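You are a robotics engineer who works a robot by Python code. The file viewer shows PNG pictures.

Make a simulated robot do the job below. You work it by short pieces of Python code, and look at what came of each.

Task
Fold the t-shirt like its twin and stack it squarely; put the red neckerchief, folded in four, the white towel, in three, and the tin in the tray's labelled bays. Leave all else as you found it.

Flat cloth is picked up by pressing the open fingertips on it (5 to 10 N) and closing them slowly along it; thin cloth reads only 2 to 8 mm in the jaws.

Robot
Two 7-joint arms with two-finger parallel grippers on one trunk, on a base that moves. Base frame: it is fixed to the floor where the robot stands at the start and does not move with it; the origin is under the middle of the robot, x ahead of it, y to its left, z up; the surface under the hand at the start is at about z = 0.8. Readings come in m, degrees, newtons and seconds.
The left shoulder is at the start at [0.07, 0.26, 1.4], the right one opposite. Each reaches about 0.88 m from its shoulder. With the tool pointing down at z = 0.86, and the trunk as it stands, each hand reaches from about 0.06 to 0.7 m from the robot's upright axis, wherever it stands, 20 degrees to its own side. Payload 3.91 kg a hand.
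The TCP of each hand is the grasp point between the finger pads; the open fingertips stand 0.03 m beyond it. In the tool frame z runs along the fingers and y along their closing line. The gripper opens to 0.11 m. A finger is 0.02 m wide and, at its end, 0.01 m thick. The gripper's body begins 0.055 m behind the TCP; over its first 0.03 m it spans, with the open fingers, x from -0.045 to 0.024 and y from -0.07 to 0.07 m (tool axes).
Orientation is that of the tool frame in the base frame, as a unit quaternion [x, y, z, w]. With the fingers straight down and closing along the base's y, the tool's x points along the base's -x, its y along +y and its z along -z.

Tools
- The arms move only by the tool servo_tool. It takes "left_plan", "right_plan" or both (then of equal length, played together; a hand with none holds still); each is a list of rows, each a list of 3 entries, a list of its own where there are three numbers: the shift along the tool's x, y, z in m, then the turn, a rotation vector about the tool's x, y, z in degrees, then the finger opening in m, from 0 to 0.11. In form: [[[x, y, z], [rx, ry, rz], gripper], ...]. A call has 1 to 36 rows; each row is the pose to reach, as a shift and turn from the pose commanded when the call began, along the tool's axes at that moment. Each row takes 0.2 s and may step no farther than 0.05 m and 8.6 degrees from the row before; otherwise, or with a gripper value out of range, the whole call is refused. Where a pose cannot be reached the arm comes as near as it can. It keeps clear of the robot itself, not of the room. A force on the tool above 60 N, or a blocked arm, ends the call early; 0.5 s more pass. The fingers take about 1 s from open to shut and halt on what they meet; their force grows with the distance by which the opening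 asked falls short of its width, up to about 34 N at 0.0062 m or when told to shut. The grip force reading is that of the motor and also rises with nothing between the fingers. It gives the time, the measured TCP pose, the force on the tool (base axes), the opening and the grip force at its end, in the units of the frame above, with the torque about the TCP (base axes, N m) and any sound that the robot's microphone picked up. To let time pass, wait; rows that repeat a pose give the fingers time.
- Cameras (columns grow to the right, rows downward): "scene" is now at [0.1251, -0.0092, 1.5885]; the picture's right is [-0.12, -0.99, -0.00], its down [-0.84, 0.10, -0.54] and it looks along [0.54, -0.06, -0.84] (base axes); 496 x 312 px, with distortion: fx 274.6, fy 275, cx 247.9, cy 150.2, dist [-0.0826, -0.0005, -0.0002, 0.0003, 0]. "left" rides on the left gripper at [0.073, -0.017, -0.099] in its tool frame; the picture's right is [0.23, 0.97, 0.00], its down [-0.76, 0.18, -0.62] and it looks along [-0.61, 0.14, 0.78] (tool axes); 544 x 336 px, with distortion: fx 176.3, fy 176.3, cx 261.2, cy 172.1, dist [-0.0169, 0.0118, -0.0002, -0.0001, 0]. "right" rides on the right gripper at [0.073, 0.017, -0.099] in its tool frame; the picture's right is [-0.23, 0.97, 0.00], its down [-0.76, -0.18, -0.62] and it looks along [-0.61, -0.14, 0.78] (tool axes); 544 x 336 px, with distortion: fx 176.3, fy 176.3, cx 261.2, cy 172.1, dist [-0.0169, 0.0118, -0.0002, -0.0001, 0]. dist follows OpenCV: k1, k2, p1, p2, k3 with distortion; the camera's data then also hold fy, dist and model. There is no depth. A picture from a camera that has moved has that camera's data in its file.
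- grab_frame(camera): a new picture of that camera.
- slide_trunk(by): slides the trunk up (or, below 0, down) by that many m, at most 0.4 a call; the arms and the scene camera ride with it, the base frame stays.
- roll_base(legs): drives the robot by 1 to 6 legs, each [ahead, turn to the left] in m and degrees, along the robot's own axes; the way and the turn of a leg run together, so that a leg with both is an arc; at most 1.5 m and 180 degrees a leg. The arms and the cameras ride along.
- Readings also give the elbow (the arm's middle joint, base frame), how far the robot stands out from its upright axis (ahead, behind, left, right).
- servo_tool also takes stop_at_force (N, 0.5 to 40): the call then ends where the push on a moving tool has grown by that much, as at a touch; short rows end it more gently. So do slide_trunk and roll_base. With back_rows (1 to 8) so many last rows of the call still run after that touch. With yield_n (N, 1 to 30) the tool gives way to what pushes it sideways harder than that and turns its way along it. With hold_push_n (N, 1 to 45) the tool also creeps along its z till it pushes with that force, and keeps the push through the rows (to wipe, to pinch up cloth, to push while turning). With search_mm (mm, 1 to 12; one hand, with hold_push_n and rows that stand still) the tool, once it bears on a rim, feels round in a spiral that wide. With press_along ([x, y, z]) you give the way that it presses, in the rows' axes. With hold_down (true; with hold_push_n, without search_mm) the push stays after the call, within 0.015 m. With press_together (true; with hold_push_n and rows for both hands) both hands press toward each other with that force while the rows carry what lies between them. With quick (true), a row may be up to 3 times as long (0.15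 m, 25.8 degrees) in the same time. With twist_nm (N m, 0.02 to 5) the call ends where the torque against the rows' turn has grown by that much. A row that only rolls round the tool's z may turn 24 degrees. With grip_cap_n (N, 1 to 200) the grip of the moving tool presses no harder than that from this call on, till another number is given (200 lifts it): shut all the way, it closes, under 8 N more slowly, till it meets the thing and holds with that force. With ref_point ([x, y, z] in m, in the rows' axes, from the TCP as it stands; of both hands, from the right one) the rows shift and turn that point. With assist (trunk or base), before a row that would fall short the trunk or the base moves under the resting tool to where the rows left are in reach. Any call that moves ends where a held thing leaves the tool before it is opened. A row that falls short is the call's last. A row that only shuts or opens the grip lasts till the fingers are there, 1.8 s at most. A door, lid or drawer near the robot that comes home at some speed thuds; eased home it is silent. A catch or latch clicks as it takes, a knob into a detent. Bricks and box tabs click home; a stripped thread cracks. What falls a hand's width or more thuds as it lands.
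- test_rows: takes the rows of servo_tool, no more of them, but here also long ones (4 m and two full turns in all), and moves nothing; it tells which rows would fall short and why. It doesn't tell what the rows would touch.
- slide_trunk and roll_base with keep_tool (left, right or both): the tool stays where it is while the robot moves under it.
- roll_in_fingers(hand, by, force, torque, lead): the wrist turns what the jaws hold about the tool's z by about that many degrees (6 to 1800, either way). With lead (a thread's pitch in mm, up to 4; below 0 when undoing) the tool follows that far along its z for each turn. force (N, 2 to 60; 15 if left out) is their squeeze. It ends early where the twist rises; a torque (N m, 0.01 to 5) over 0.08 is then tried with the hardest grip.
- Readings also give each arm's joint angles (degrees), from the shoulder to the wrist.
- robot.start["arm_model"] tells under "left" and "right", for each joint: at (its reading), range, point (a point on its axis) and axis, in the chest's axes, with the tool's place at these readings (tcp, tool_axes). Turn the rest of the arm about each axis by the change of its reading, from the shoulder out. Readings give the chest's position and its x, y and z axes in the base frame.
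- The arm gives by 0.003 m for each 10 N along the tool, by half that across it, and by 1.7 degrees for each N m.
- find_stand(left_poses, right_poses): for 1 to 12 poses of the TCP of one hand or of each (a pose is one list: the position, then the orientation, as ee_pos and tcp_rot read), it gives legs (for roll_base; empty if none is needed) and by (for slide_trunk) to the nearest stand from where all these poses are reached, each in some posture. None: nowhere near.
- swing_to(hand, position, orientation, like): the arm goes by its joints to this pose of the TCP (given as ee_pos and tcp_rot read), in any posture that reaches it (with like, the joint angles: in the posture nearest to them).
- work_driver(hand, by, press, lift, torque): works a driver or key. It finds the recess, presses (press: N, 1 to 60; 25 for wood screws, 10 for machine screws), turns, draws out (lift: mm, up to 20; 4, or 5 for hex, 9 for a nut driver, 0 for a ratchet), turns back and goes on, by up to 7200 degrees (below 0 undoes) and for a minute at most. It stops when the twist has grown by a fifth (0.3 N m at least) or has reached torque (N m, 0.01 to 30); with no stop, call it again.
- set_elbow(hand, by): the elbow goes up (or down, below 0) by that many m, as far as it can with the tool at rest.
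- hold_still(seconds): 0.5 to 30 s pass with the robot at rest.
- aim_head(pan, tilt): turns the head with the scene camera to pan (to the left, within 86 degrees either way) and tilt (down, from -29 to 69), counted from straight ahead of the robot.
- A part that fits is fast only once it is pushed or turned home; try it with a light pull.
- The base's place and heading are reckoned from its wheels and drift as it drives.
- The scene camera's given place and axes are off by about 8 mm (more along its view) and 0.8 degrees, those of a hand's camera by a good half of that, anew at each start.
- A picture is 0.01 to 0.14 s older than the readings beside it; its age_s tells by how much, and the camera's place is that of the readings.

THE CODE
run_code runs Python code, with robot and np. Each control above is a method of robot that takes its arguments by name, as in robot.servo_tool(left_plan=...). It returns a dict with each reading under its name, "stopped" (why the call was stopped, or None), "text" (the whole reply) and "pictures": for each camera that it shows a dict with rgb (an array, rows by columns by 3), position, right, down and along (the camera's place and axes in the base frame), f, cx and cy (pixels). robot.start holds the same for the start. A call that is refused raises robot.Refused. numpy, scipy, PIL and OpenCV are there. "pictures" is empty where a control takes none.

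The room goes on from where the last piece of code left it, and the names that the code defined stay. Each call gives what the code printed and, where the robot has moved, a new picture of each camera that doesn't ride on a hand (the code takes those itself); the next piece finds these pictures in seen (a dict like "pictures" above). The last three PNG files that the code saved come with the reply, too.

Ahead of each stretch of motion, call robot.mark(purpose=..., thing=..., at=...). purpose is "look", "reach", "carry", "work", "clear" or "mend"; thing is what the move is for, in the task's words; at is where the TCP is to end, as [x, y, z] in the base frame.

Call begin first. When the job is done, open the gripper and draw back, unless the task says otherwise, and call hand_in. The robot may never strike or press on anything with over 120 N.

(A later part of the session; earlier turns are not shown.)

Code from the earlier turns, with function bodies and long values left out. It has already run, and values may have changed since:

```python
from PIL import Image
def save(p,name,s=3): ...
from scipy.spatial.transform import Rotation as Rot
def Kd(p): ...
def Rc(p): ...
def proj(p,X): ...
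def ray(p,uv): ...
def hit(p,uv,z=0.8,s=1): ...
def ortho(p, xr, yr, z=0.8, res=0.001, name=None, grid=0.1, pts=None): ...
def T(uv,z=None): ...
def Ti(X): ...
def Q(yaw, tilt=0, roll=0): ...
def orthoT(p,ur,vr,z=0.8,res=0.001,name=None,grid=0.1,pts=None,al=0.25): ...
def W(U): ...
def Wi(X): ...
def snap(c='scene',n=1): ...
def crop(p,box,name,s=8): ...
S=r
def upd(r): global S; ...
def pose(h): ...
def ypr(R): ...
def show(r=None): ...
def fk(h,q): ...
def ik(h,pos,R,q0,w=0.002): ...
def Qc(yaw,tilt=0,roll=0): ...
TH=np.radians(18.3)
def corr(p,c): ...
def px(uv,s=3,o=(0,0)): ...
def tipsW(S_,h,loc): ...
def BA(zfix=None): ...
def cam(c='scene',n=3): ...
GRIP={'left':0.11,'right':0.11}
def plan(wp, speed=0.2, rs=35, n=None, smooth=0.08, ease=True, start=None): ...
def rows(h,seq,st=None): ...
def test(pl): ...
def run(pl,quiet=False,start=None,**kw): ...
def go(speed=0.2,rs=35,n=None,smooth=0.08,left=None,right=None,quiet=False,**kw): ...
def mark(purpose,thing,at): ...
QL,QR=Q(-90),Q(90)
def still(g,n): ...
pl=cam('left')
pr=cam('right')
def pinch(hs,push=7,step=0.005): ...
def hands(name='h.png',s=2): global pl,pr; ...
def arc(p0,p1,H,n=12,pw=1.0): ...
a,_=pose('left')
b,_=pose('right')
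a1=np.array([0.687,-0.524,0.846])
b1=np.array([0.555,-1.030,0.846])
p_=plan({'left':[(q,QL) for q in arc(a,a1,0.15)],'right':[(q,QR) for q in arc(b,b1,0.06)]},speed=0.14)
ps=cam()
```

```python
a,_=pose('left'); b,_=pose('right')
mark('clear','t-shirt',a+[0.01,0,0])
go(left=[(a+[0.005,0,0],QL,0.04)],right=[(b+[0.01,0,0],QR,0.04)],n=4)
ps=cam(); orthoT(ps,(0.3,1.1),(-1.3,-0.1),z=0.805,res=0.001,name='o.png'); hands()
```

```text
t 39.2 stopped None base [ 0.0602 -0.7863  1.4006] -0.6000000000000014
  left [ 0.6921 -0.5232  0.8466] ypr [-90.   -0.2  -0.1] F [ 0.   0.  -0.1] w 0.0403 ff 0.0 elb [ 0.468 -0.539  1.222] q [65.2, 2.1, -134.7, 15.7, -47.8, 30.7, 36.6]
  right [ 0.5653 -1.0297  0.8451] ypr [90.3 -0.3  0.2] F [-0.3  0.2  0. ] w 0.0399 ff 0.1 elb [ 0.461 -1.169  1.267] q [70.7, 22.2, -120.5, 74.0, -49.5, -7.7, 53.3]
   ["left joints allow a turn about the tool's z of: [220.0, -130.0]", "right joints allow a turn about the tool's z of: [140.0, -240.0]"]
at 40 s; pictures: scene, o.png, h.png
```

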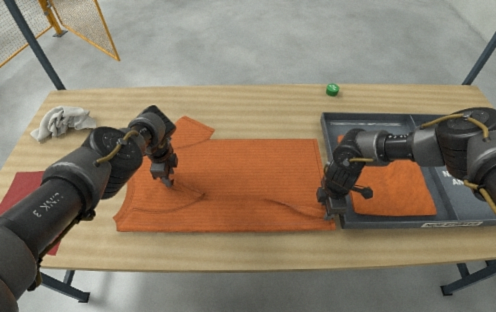

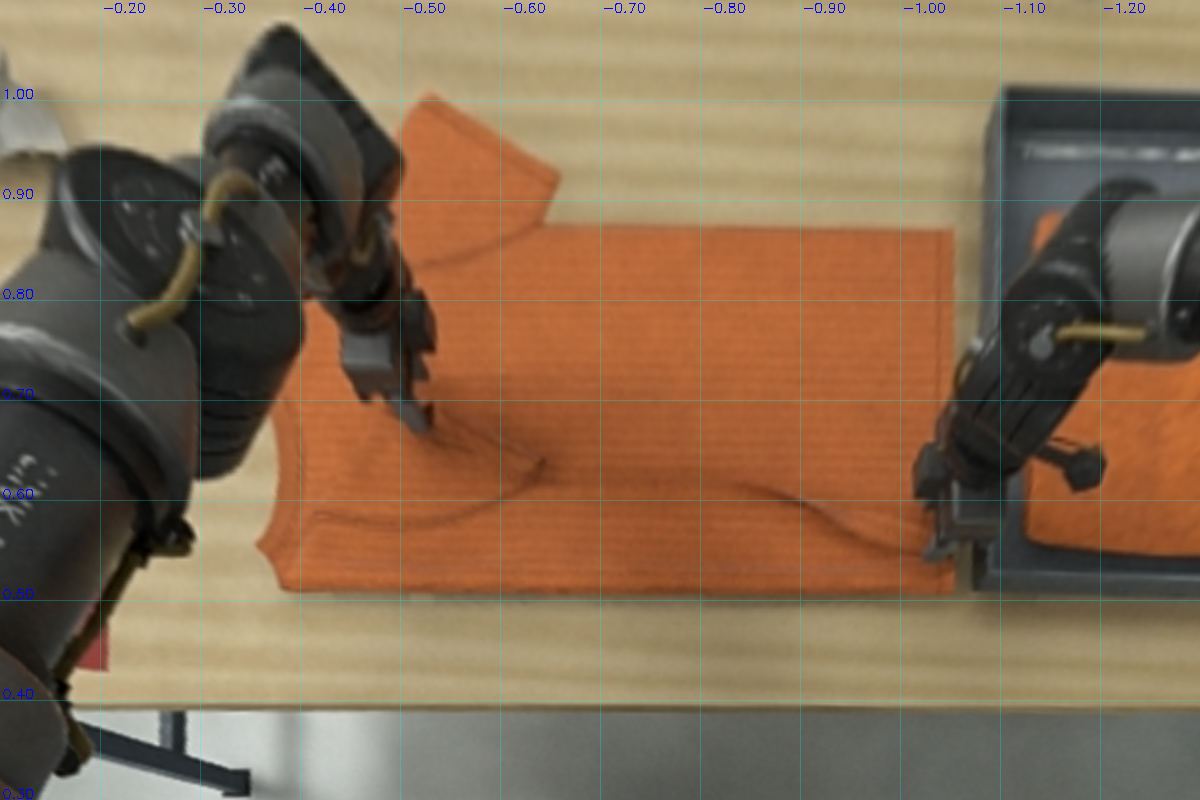

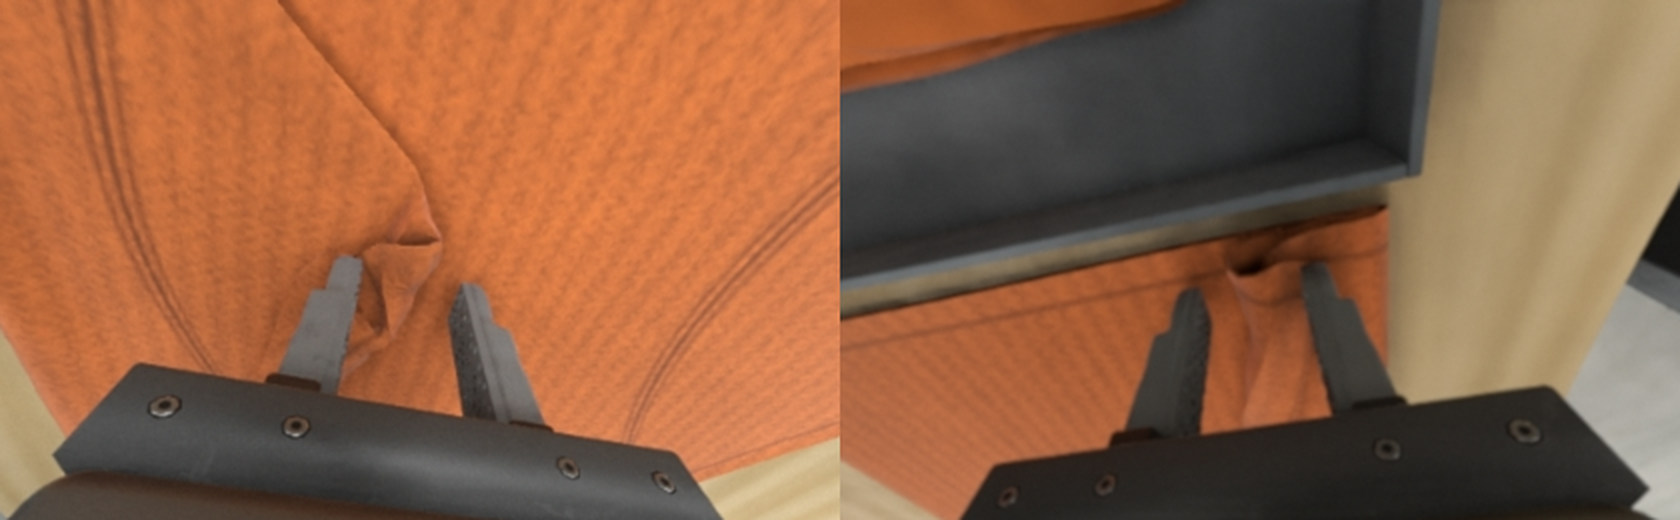

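```python
def lean(ang,az=0):
    # fingers lean toward table direction az (deg) by ang
    d=np.radians(az)+TH
    return Rot.from_rotvec(np.radians(ang)*np.array([np.sin(d),-np.cos(d),0]))
print(Ti((lean(20)*QL).apply([0,0,1])))
a,_=pose('left'); b,_=pose('right')
mark('work','t-shirt',a+[0.08,0,0.03])
p_=plan({'left':[(a+[0.01,-0.004,-0.003],lean(5)*QL),(a+[0.072,-0.004,0.001],lean(20)*QL),(a+[0.09,-0.004,0.06],lean(20)*QL)],
         'right':[(b+[0.01,0,-0.005],QR),(b+[0.085,0,-0.005],QR),(b+[0.105,0,0.06],QR)]},speed=0.09,rs=25)
test(p_); run(p_)
ps=cam(); orthoT(ps,(0.3,1.1),(-1.3,-0.1),z=0.805,res=0.001,name='o.png'); hands()
```

```text
[ 0.342   0.     -0.9397]
test 11 every row is in reach
t 42.1 stopped None base [ 0.0602 -0.7863  1.3995] -0.6000000000000014
  left [ 0.7817 -0.5272  0.9072] ypr [-90.    0.1  20.3] F [ 0.   0.1 -0.3] w 0.0403 ff 0.0 elb [ 0.486 -0.483  1.268] q [71.5, 11.5, -114.5, 32.2, -41.2, 2.3, 31.1]
  right [ 0.6695 -1.0294  0.9059] ypr [90.3  0.2  0.1] F [-0.1  0.1 -0.2] w 0.0397 ff 0.1 elb [ 0.487 -1.114  1.301] q [77.2, 13.4, -122.4, 51.8, -54.0, 10.7, 44.7]
   ["left joints allow a turn about the tool's z of: [230.0, -360.0]", "right joints allow a turn about the tool's z of: [360.0, -230.0]"]
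at 42 s; pictures: scene, o.png, h.png
```

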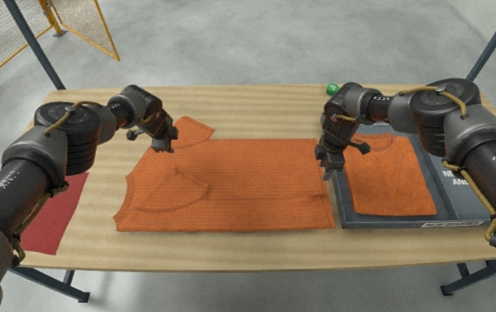

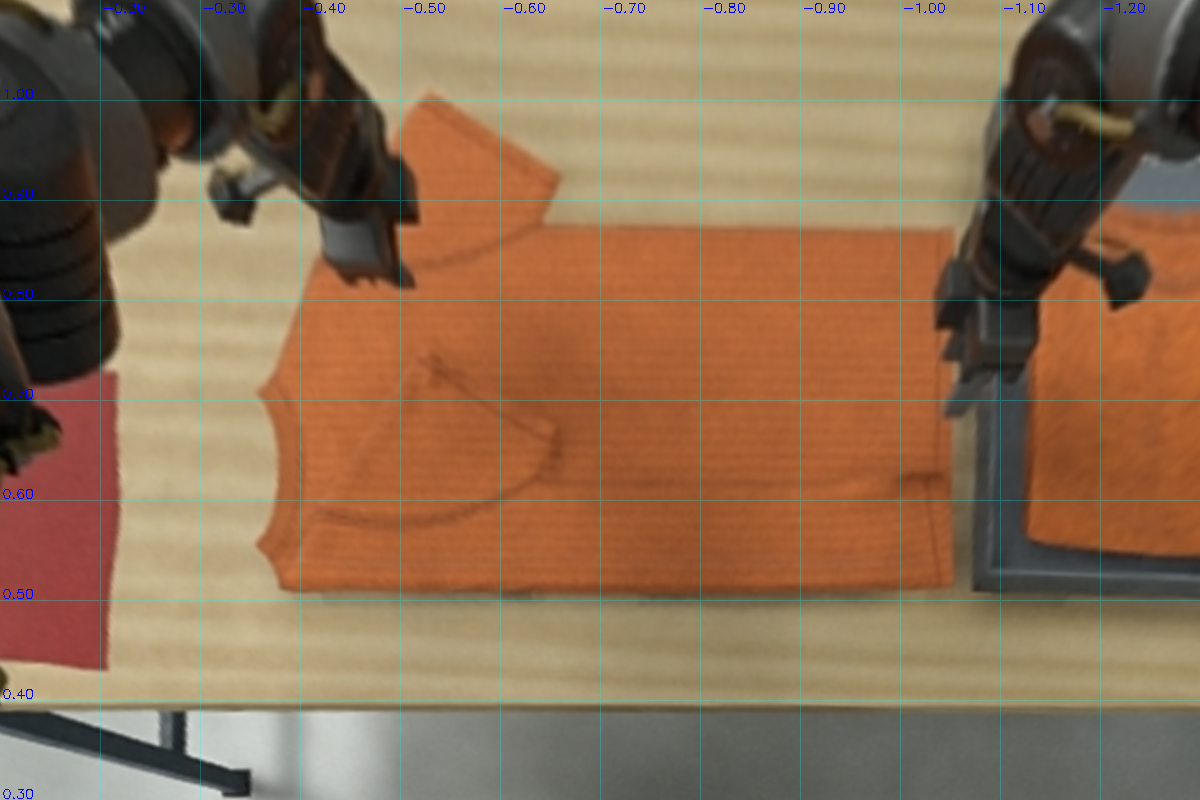

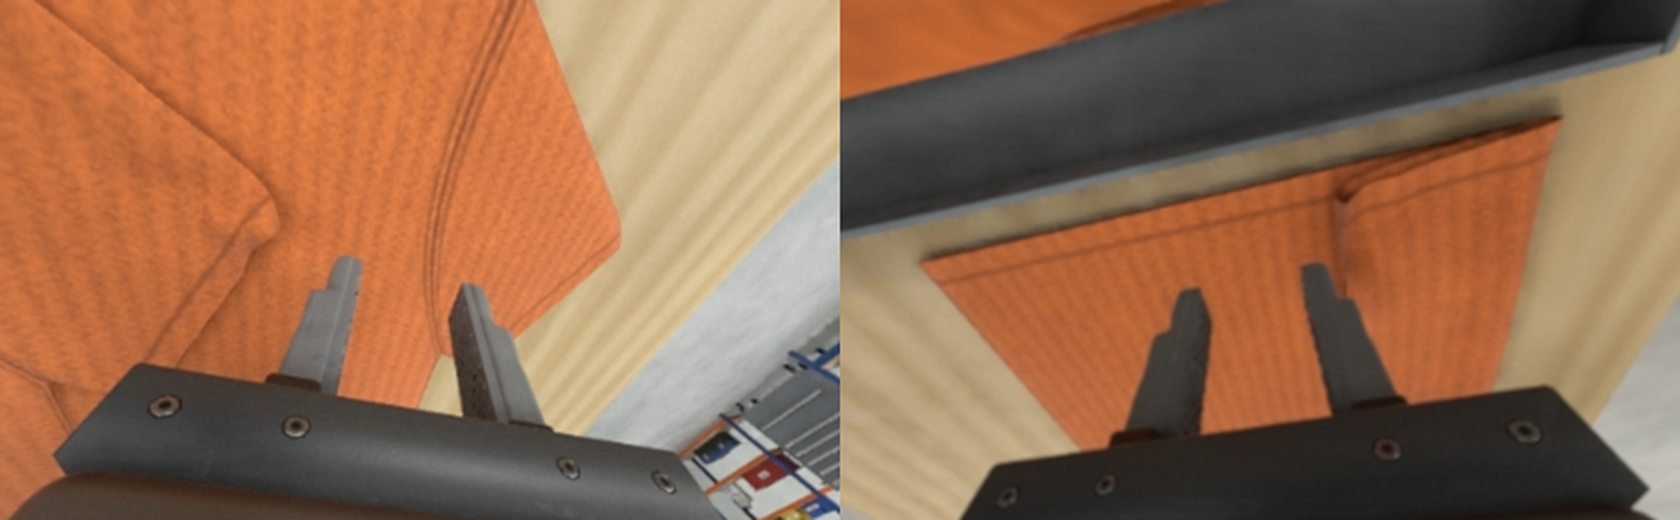

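```python
def basepose():
    b=S['robot x, y, heading']; p=Wi(S['chest position']); return p[0],p[1],b[2]-np.degrees(TH)
def drive_to(u,v,hd,back=False,**kw):
    u0,v0,h0=basepose(); d=np.hypot(u-u0,v-v0); a=np.degrees(np.arctan2(v-v0,u-u0))
    if back: a+=180; d=-d
    wrap=lambda x:(x+180)%360-180
    legs=[[0,float(wrap(a-h0))],[float(d),0],[0,float(wrap(hd-a))]]
    legs=[l for l in legs if abs(l[0])>0.003 or abs(l[1])>0.7]
    print(legs); r=upd(robot.roll_base(legs=legs,**kw)); show(); return r
REF={'ps_nearfold':ps}
mark('reach','t-shirt',[0.97,-0.53,0.9])
drive_to(0.24,-0.62,-15)
upd(robot.slide_trunk(by=-0.15,keep_tool='both'))
upd(robot.aim_head(pan=0,tilt=58)); show()
ps=cam(); orthoT(ps,(0.3,1.25),(-1.4,-0.1),z=0.803,res=0.001,name='o.png'); hands()
```

```text
[[0, 43.3572856247157], [0.24494722429464108, 0], [0, -57.75728562471568]]
t 49.2 stopped None base [ 0.2402 -0.6273  1.3995] -16.0
  left [ 1.0048 -0.5676  0.9071] ypr [-105.2    0.1   20.1] F [ 0.   0.1 -0.3] w 0.0403 ff 0.0 elb [ 0.73  -0.449  1.267] q [71.4, 11.2, -114.4, 31.4, -41.5, 2.7, 30.9]
  right [ 0.7637 -1.0231  0.9055] ypr [74.5 -0.   0. ] F [-0.   0.2 -0.1] w 0.0397 ff 0.0 elb [ 0.566 -1.055  1.3  ] q [77.1, 13.4, -122.2, 51.7, -54.2, 10.4, 45.0]
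t 53.0 stopped None base [ 0.2401 -0.6275  1.2517] -16.0
  left [ 1.0048 -0.5675  0.9073] ypr [-105.2    0.1   20.1] F [ 0.   0.  -0.2] w 0.0403 ff 0.0 elb [ 0.758 -0.386  1.227] q [87.7, 21.9, -109.0, 58.2, -56.1, -4.2, 39.3]
  right [ 0.7639 -1.0229  0.9052] ypr [74.5  0.1  0.1] F [-0.1  0.3  0.1] w 0.0397 ff 0.0 elb [ 0.556 -1.101  1.257] q [93.0, 20.7, -116.5, 71.7, -66.5, 10.5, 52.2]
at 53 s; pictures: scene, o.png, h.png
```

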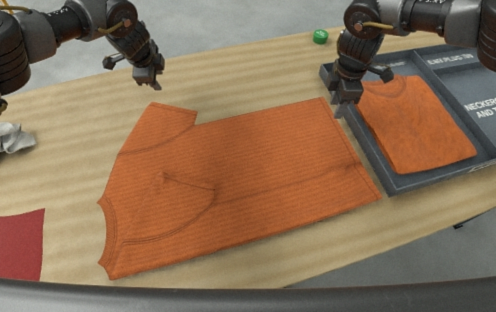

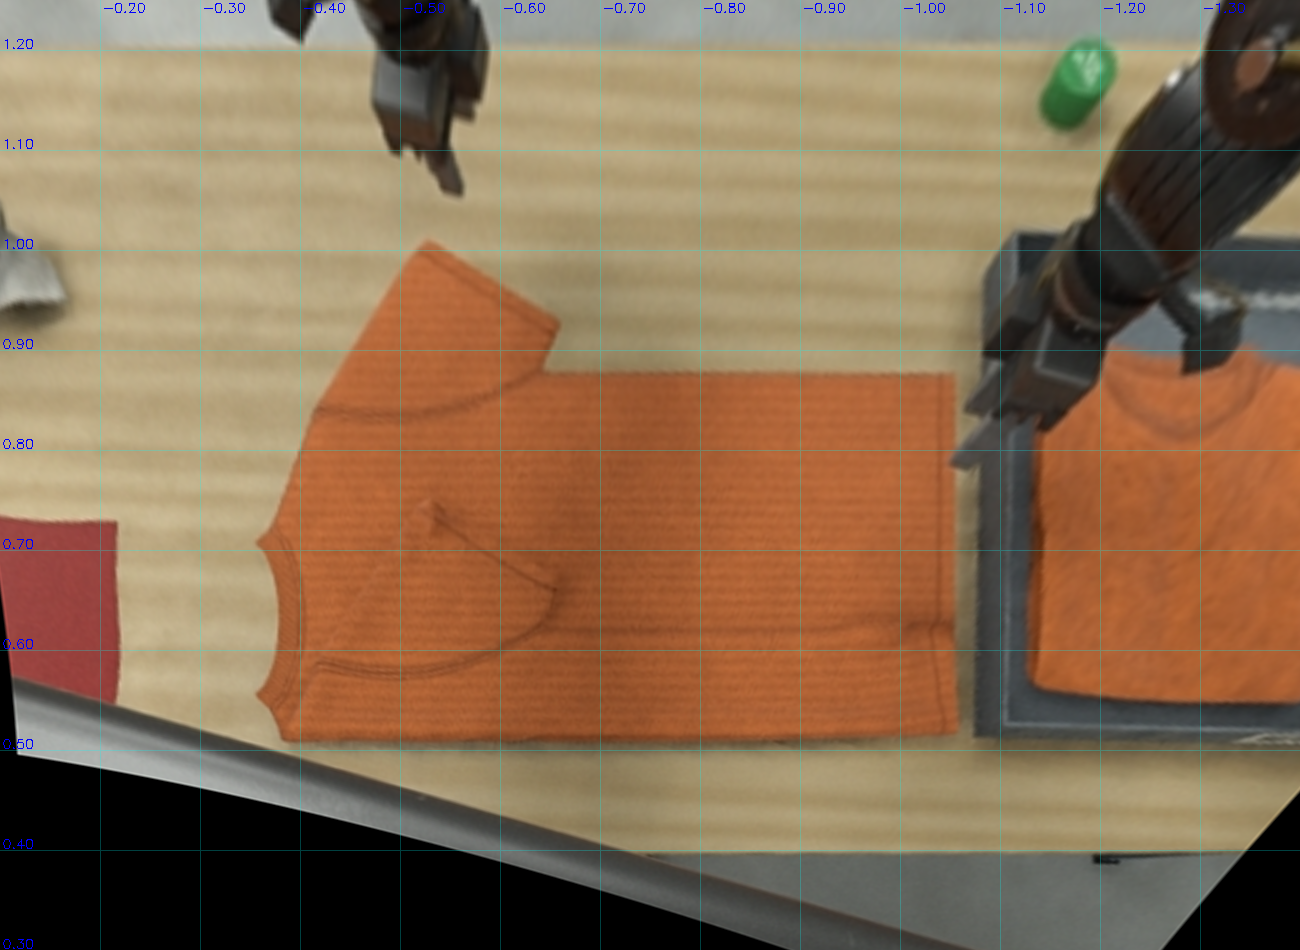

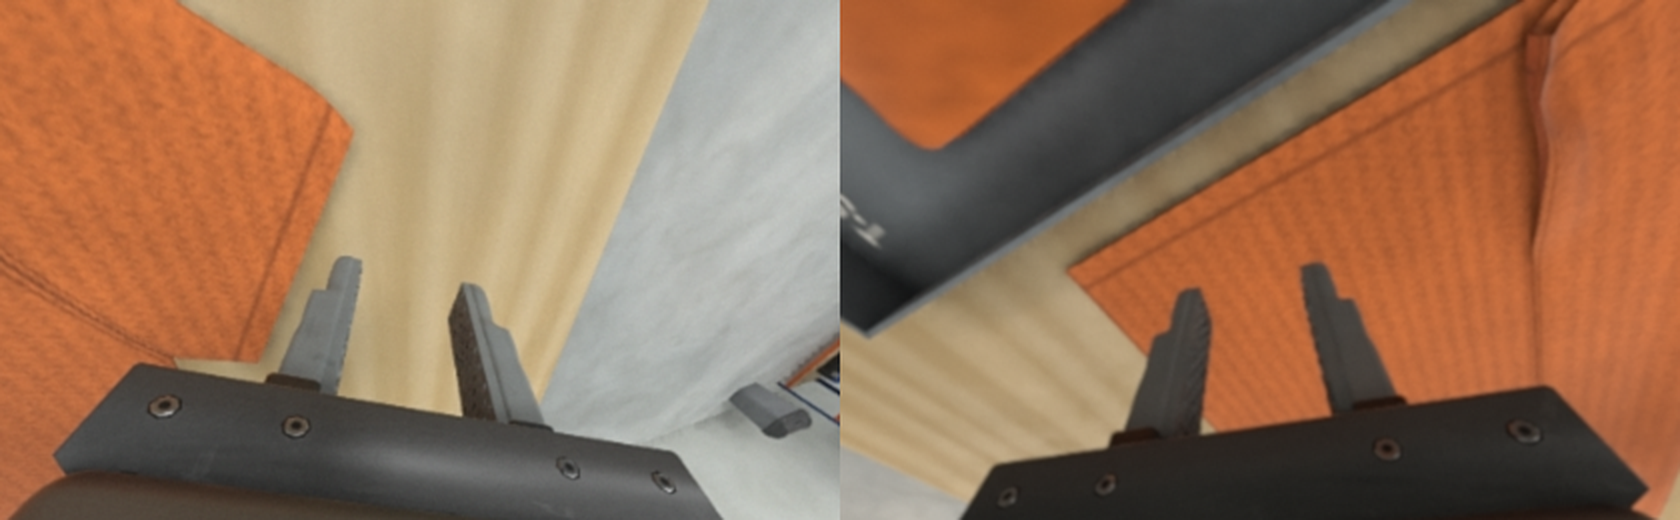

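```python
ZC=0.803
def hp(h,uv,z=ZC):
    # pixel of the last hands() picture -> table frame
    uv=np.atleast_2d(np.array(uv,float)).copy()
    if h=='right': uv[:,0]-=840
    uv[:,0]+=120
    return Wi(hit(pl if h=='left' else pr,uv,z=z,s=2))
t=hp('left',[(353,130)])[0]; c=hp('right',[(1067,270)])[0]; print(t,c)
gl=np.array([t[0]-0.037,t[1]-0.003,0.838]); gr=np.array([c[0]-0.031,c[1]+0.02,0.838])
def press(hs,push=7,n=5):
    r=upd(robot.servo_tool(**{h+'_plan':still(GRIP[h],n) for h in hs},hold_push_n=push)); return r
mark('reach','t-shirt',gl)
p_=plan({'left':[(gl+[0,0,0.025],QL,0.04),(gl,QL)],'right':[(gr+[0,0,0.03],QR,0.04),(gr,QR)]},speed=0.12,rs=30)
r=test(p_)
if 'every row' in r['text'] and abs(t[0]-1.009)<0.008 and abs(c[0]-0.876)<0.008:
    run(p_); press(['left','right']); show(); hands('h0.png'); pinch(['left','right']); hands()
    ps=cam(); orthoT(ps,(0.4,1.1),(-1.2,-0.2),z=0.803,res=0.001,name='o.png')
```

```text
[ 1.0143 -0.5256  0.803 ] [ 0.8761 -1.0578  0.803 ]
test 8 every row is in reach
t 54.9 stopped None base [ 0.2403 -0.6274  1.2517] -16.0
  left [ 0.9773 -0.5287  0.8378] ypr [-89.7   0.1  -0.1] F [ 0.1 -0.   0. ] w 0.0403 ff 0.0 elb [ 0.735 -0.49   1.162] q [79.4, 4.7, -132.7, 18.0, -61.8, 36.0, 42.9]
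  right [ 0.8446 -1.0378  0.8385] ypr [89.7  0.1  0.1] F [ 0.1  0.3 -0.2] w 0.0397 ff 0.0 elb [ 0.599 -0.965  1.162] q [80.2, -2.6, -147.7, 19.7, -50.6, 46.5, 29.5]
   ["left joints allow a turn about the tool's z of: [230.0, -130.0]", "right joints allow a turn about the tool's z of: [140.0, -200.0]"]
t 55.7 stopped None base [ 0.2397 -0.6273  1.2517] -16.0
  left [ 0.9769 -0.5287  0.8332] ypr [-89.7  -0.    0. ] F [0.3 0.1 0.8] w 0.0403 ff 0.3 elb [ 0.735 -0.49   1.158] q [79.0, 4.5, -134.3, 17.9, -60.3, 37.1, 44.2]
  right [ 0.844  -1.0366  0.8345] ypr [89.7  0.2 -0. ] F [0.3 0.2 0. ] w 0.0397 ff 0.0 elb [ 0.598 -0.964  1.159] q [79.8, -2.7, -147.9, 19.6, -49.9, 46.2, 30.0]
   ['right hand out of reach, approached as far as the arm can: row 2 (row 2: joint 3 at its end (1 is at the shoulder); short by 0.0 m and 0.0 degrees)', "left joints allow a turn about the tool's z of: [230.0, -130.0]", "right joints allow a turn about the tool's z of: [10.0, -20.0]"]
t 56.9 stopped None base [ 0.2386 -0.6272  1.2517] -16.0
  left [ 0.977  -0.5288  0.8324] ypr [-90.1   0.1   0.2] F [-0.4  0.   6.5] w 0.029 ff 1.1 elb [ 0.733 -0.49   1.157] q [78.9, 4.4, -135.0, 17.9, -59.5, 37.6, 44.6]
  right [ 0.8425 -1.0363  0.8327] ypr [89.7 -0.  -0.2] F [0.2 0.3 3.8] w 0.029 ff 0.8 elb [ 0.598 -0.965  1.158] q [79.6, -2.6, -147.3, 19.8, -50.0, 45.6, 29.8]
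   ['right hand out of reach, approached as far as the arm can: row 2 (row 2: joint 3 at its end (1 is at the shoulder); short by 0.0 m and 0.0 degrees)', "left joints allow a turn about the tool's z of: [230.0, -130.0]", "right joints allow a turn about the tool's z of: [0.0, -10.0]"]
at 57 s; pictures: scene, h0.png, h.png, o.png
```

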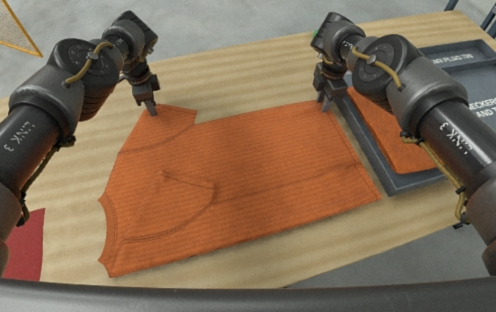

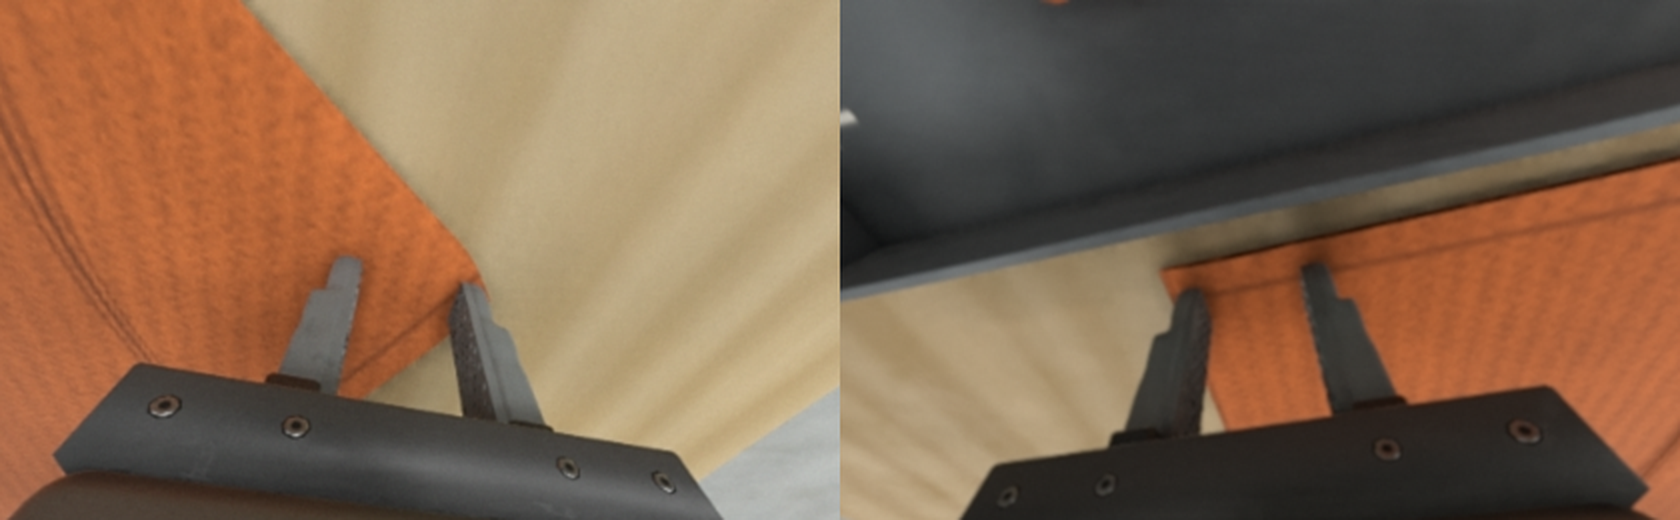

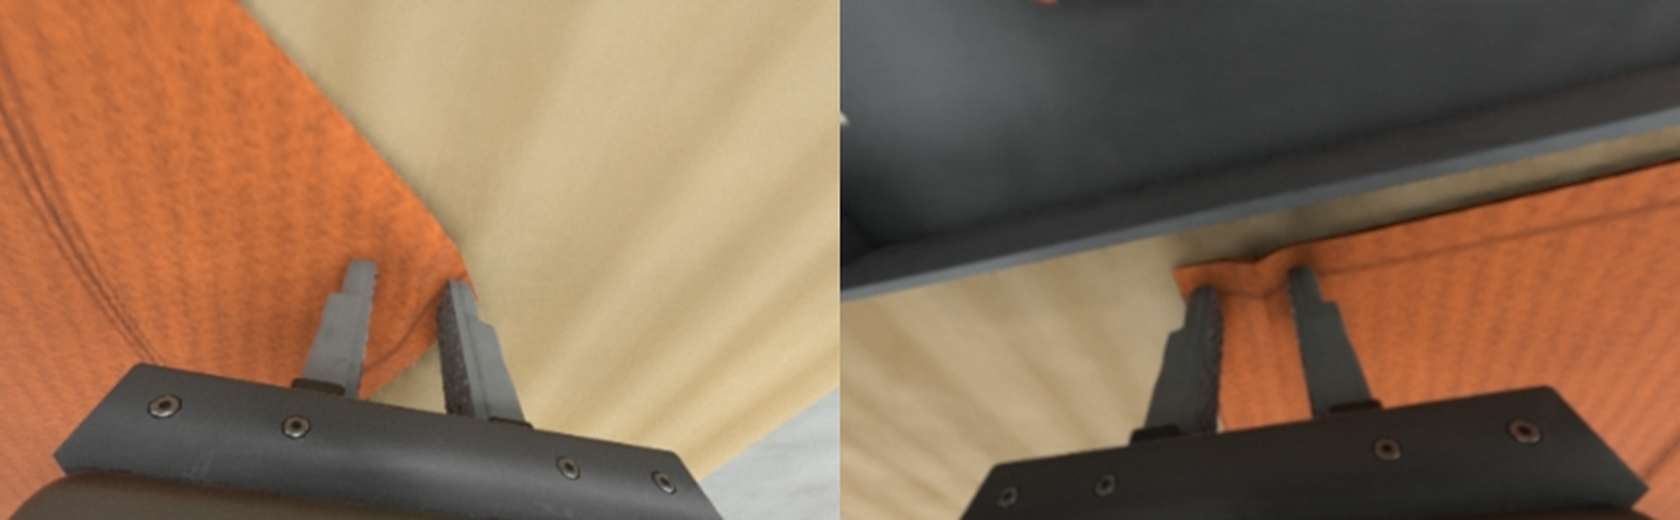

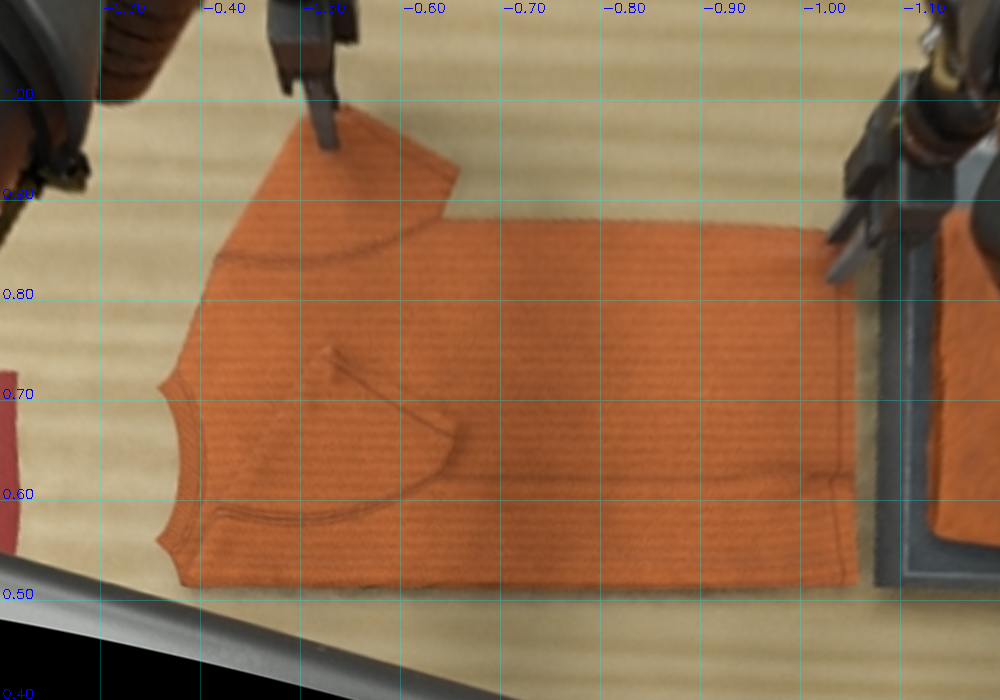

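```python
gs=[0.024,0.019,0.014,0.009,0.004,0,0,0]
upd(robot.servo_tool(left_plan=[[[0,0,0],[0,0,0],g] for g in gs],right_plan=[[[0,0,0.0008],[0,0,0],g] for g in gs])); GRIP.update(left=0.0,right=0.0); show(); hands()
ps=cam(); orthoT(ps,(0.4,1.1),(-1.2,-0.2),z=0.803,res=0.001,name='o.png');
```

```text
t 60.3 stopped None base [ 0.2383 -0.6271  1.2503] -16.0
  left [ 0.9768 -0.5288  0.8325] ypr [-89.7   0.1   0.3] F [-0.1  0.   5.6] w 0.0029 ff 33.7 elb [ 0.735 -0.49   1.157] q [78.9, 4.5, -133.9, 17.9, -60.2, 36.7, 44.1]
  right [ 0.8422 -1.0366  0.8327] ypr [89.9  0.1 -0.5] F [-1.6 -0.2  5.6] w 0.004 ff 33.9 elb [ 0.598 -0.973  1.167] q [81.2, -1.2, -146.2, 24.1, -48.9, 43.1, 31.2]
   ["left joints allow a turn about the tool's z of: [230.0, -130.0]", "right joints allow a turn about the tool's z of: [0.0, 0.0]"]
at 61 s; pictures: scene, h.png, o.png
```

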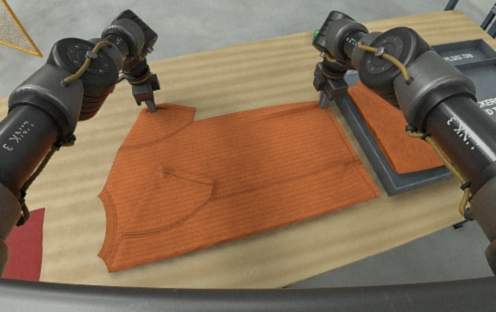

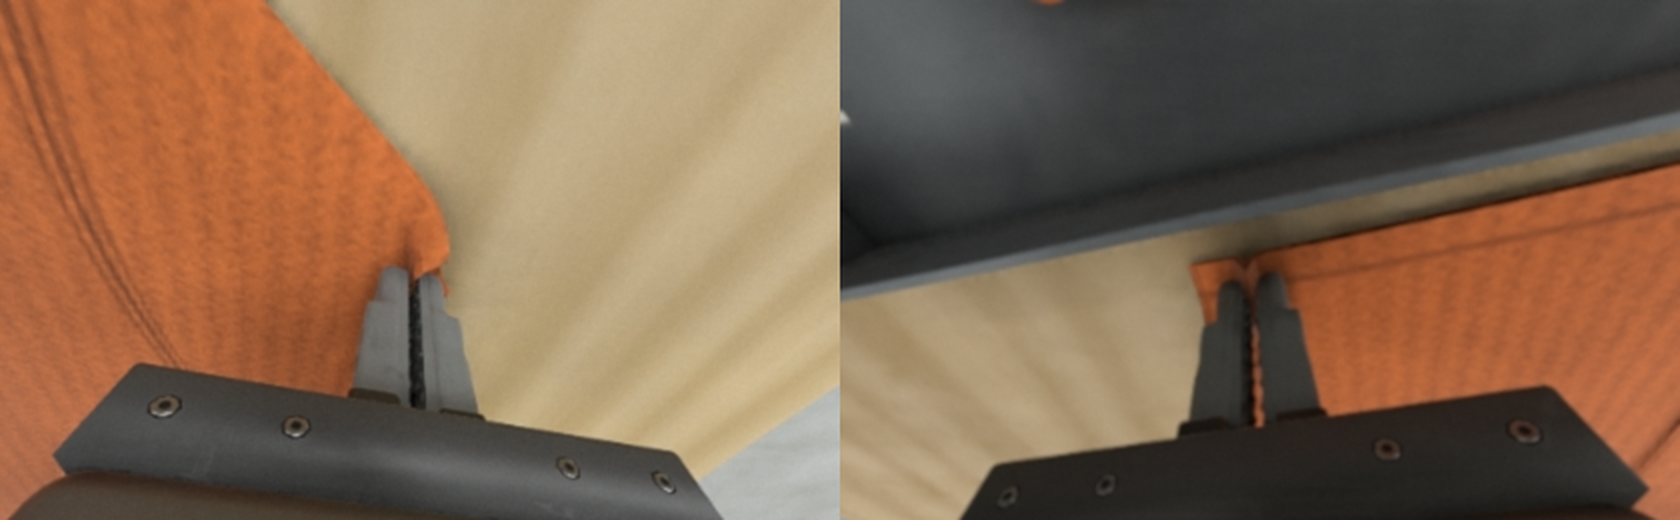

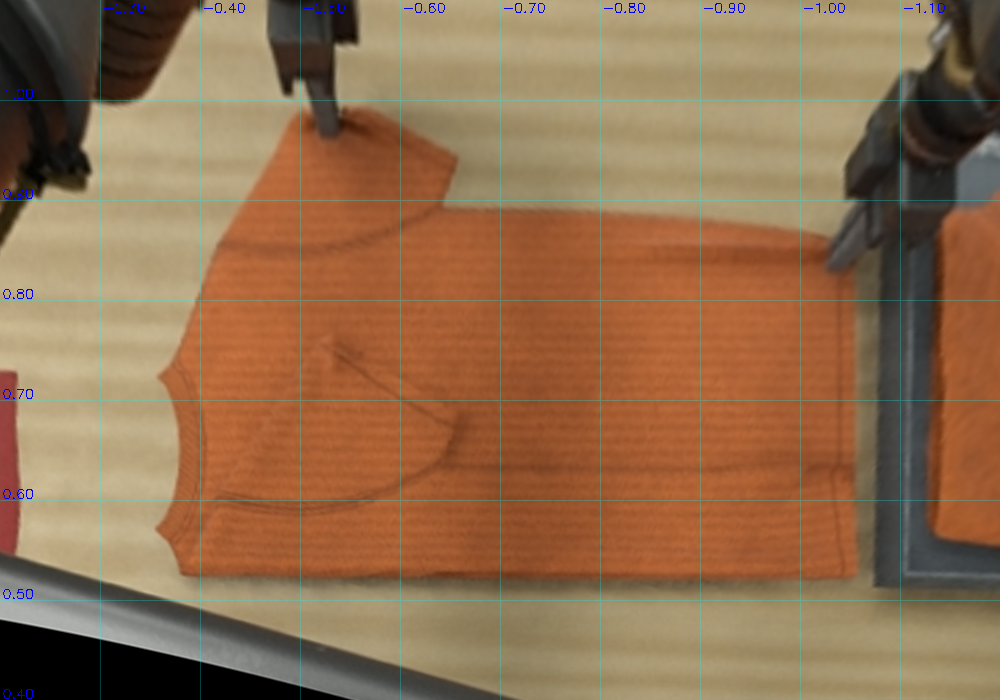

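```python
a,_=pose('left'); b,_=pose('right')
a1=np.array([0.617,-0.528,0.849]); b1=np.array([0.755,-1.036,0.845])
mark('work','t-shirt',a1)
p_=plan({'left':[(q,QL) for q in arc(a,a1,0.14)],'right':[(q,QR) for q in arc(b,b1,0.055)]},speed=0.14)
r=test(p_)
if 'every row' in r['text']:
    run(p_)
    ps=cam(); orthoT(ps,(0.4,1.1),(-1.2,-0.2),z=0.806,res=0.001,name='o.png'); hands()
```

```text
test 20 every row is in reach
t 64.9 stopped None base [ 0.2401 -0.6273  1.2502] -16.0
  left [ 0.6174 -0.5262  0.8467] ypr [-90.2  -0.1  -0.2] F [ 0.5 -0.6  0.6] w 0.0029 ff 34.0 elb [ 0.752 -0.354  1.201] q [84.4, 26.2, -120.1, 131.0, -67.6, -24.4, 117.0]
  right [ 0.7575 -1.0362  0.8422] ypr [89.9 -0.1  0.5] F [-0.2  0.3  0.4] w 0.004 ff 34.2 elb [ 0.556 -1.097  1.213] q [86.5, 20.2, -118.0, 65.9, -62.2, 8.6, 32.8]
   ["left joints allow a turn about the tool's z of: [290.0, -50.0]", "right joints allow a turn about the tool's z of: [150.0, -220.0]"]
at 65 s; pictures: scene, o.png, h.png
```

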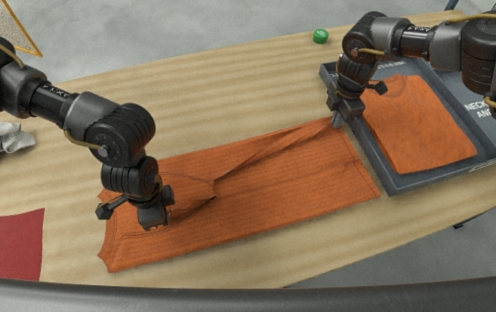

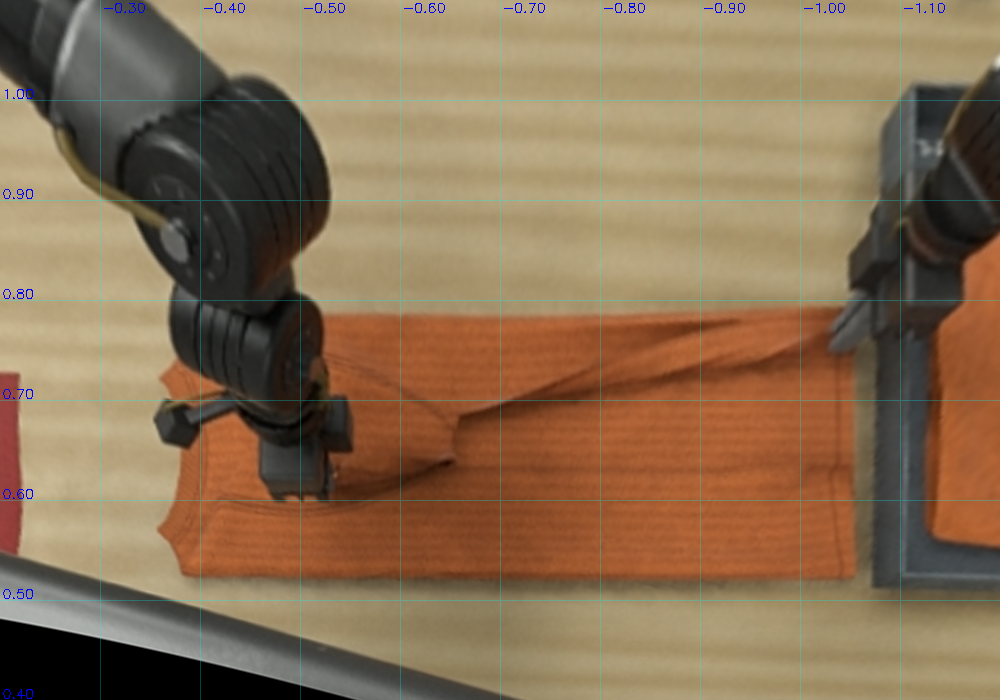

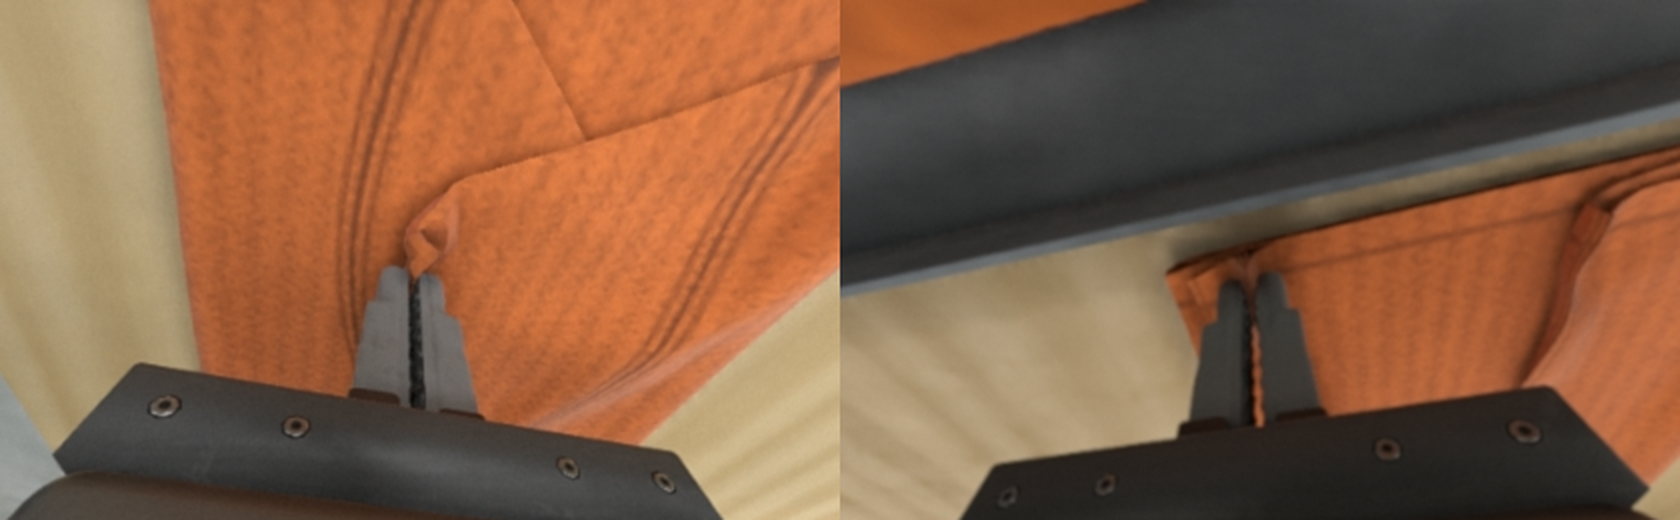

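```python
a,_=pose('left'); b,_=pose('right')
mark('work','t-shirt',a+[-0.09,0,0.05])
go(left=[(a,QL),(a+[-0.004,0,0],QL,0.028)],right=[(b+[-0.012,0,0],QR),(b+[-0.016,0,0],QR,0.026)],speed=0.04,quiet=True)
a,_=pose('left'); b,_=pose('right')
p_=plan({'left':[(a+[-0.01,-0.004,-0.002],QL),(a+[-0.075,-0.004,-0.002],QL),(a+[-0.08,-0.004,0.06],QL)],
         'right':[(b+[-0.01,0,-0.002],QR),(b+[-0.073,0,-0.002],QR),(b+[-0.078,0,0.06],QR)]},speed=0.09,rs=25)
r=test(p_)
if 'every row' in r['text']:
    run(p_)
    ps=cam(); orthoT(ps,(0.4,1.1),(-1.2,-0.2),z=0.806,res=0.001,name='o.png'); hands()
```

```text
test 10 left hand would fall short: row 7, 8, 9, 10 (row 7: joint 3, 4 at its end (1 is at the shoulder); short by 0.006 m and 0.0 degrees; the last pose is in reach with the trunk moved by 0.05 m; with assist the robot looks for a place from which the rows are in reach)
at 67 s; pictures: scene
```

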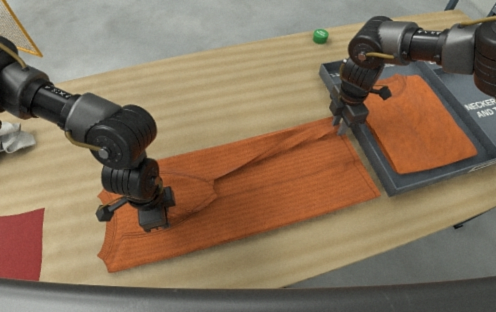

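```python
p_=plan({'left':[(a+[-0.008,-0.004,-0.001],lean(-4)*QL),(a+[-0.068,-0.004,0.003],lean(-20)*QL),(a+[-0.07,-0.004,0.06],lean(-24)*QL)],
         'right':[(b+[-0.01,0,-0.002],QR),(b+[-0.073,0,-0.002],QR),(b+[-0.078,0,0.06],QR)]},speed=0.09,rs=25)
r=test(p_)
if 'every row' in r['text']:
    run(p_)
    ps=cam(); orthoT(ps,(0.4,1.1),(-1.2,-0.2),z=0.806,res=0.001,name='o.png'); hands()
```

```text
test 10 every row is in reach
t 69.1 stopped None base [ 0.2398 -0.6275  1.2489] -16.0
  left [ 0.5426 -0.5305  0.9075] ypr [-90.   -0.  -23.8] F [ 0.2 -0.3 -0.2] w 0.0277 ff 0.2 elb [ 0.752 -0.332  1.225] q [88.1, 29.9, -113.7, 136.3, -62.0, 2.2, 118.3]
  right [ 0.6628 -1.0371  0.9025] ypr [89.9  0.3 -0.2] F [ 0.2 -0.1 -0.1] w 0.0256 ff 0.0 elb [ 0.493 -1.175  1.258] q [93.8, 35.6, -114.2, 99.3, -67.5, -0.4, 47.2]
   ["left joints allow a turn about the tool's z of: [290.0, -50.0]", "right joints allow a turn about the tool's z of: [130.0, -220.0]"]
at 69 s; pictures: scene, o.png, h.png
```

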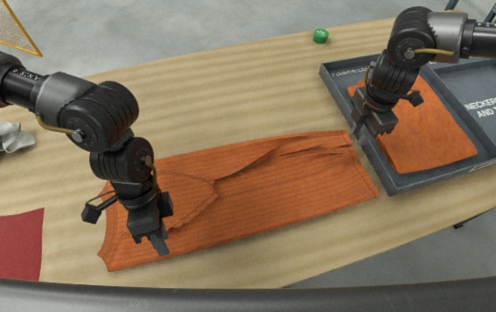

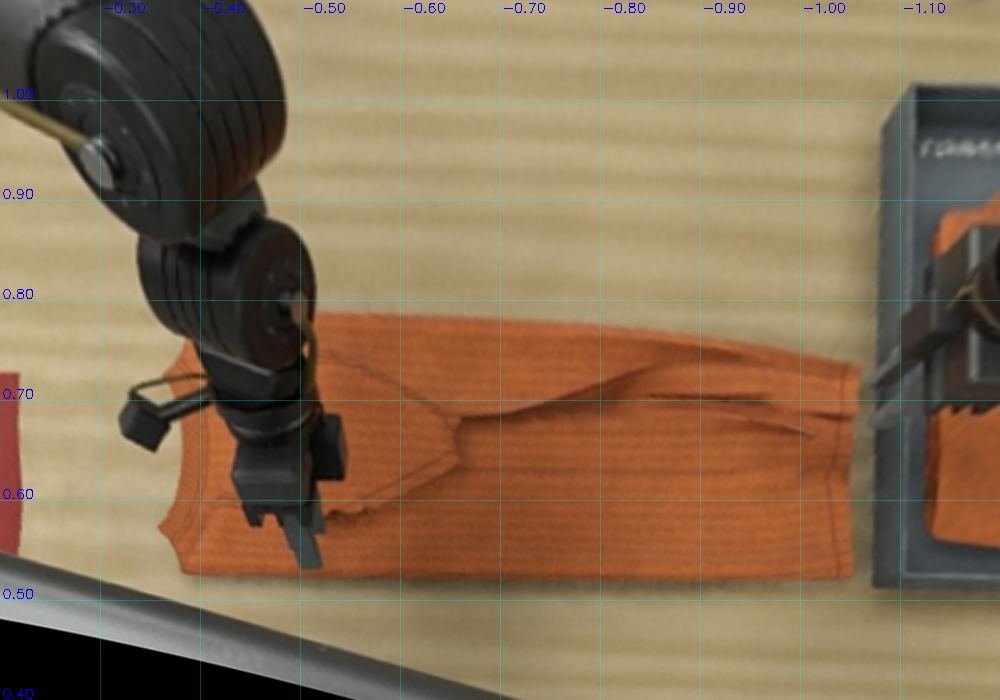

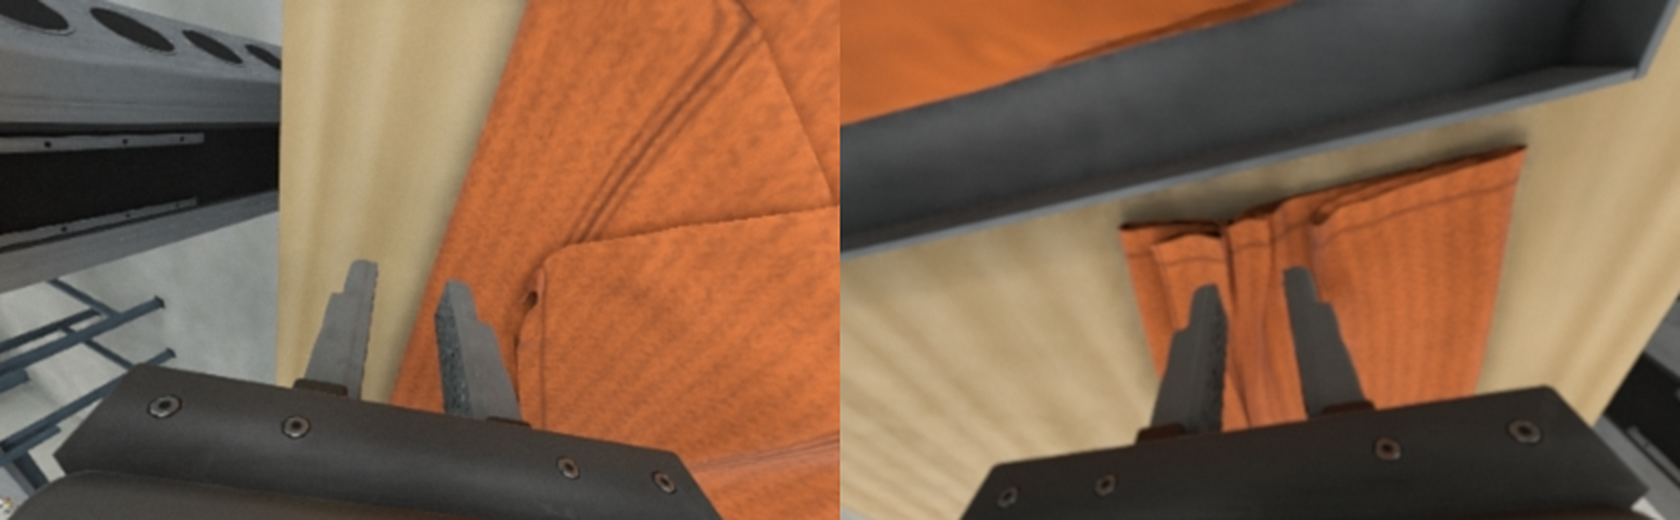

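```python
ps=cam(n=8); pr=cam('right',6); pl=cam('left',6)
crop(ps,(190,110,400,220),'c.png',7); crop(pr,(150,50,430,230),'c2.png',5)
orthoT(pr,(0.48,0.85),(-1.1,-0.75),z=0.808,res=0.0004,name='o.png',grid=0.05);
```

```text
at 69 s; pictures: c.png, c2.png, o.png
```

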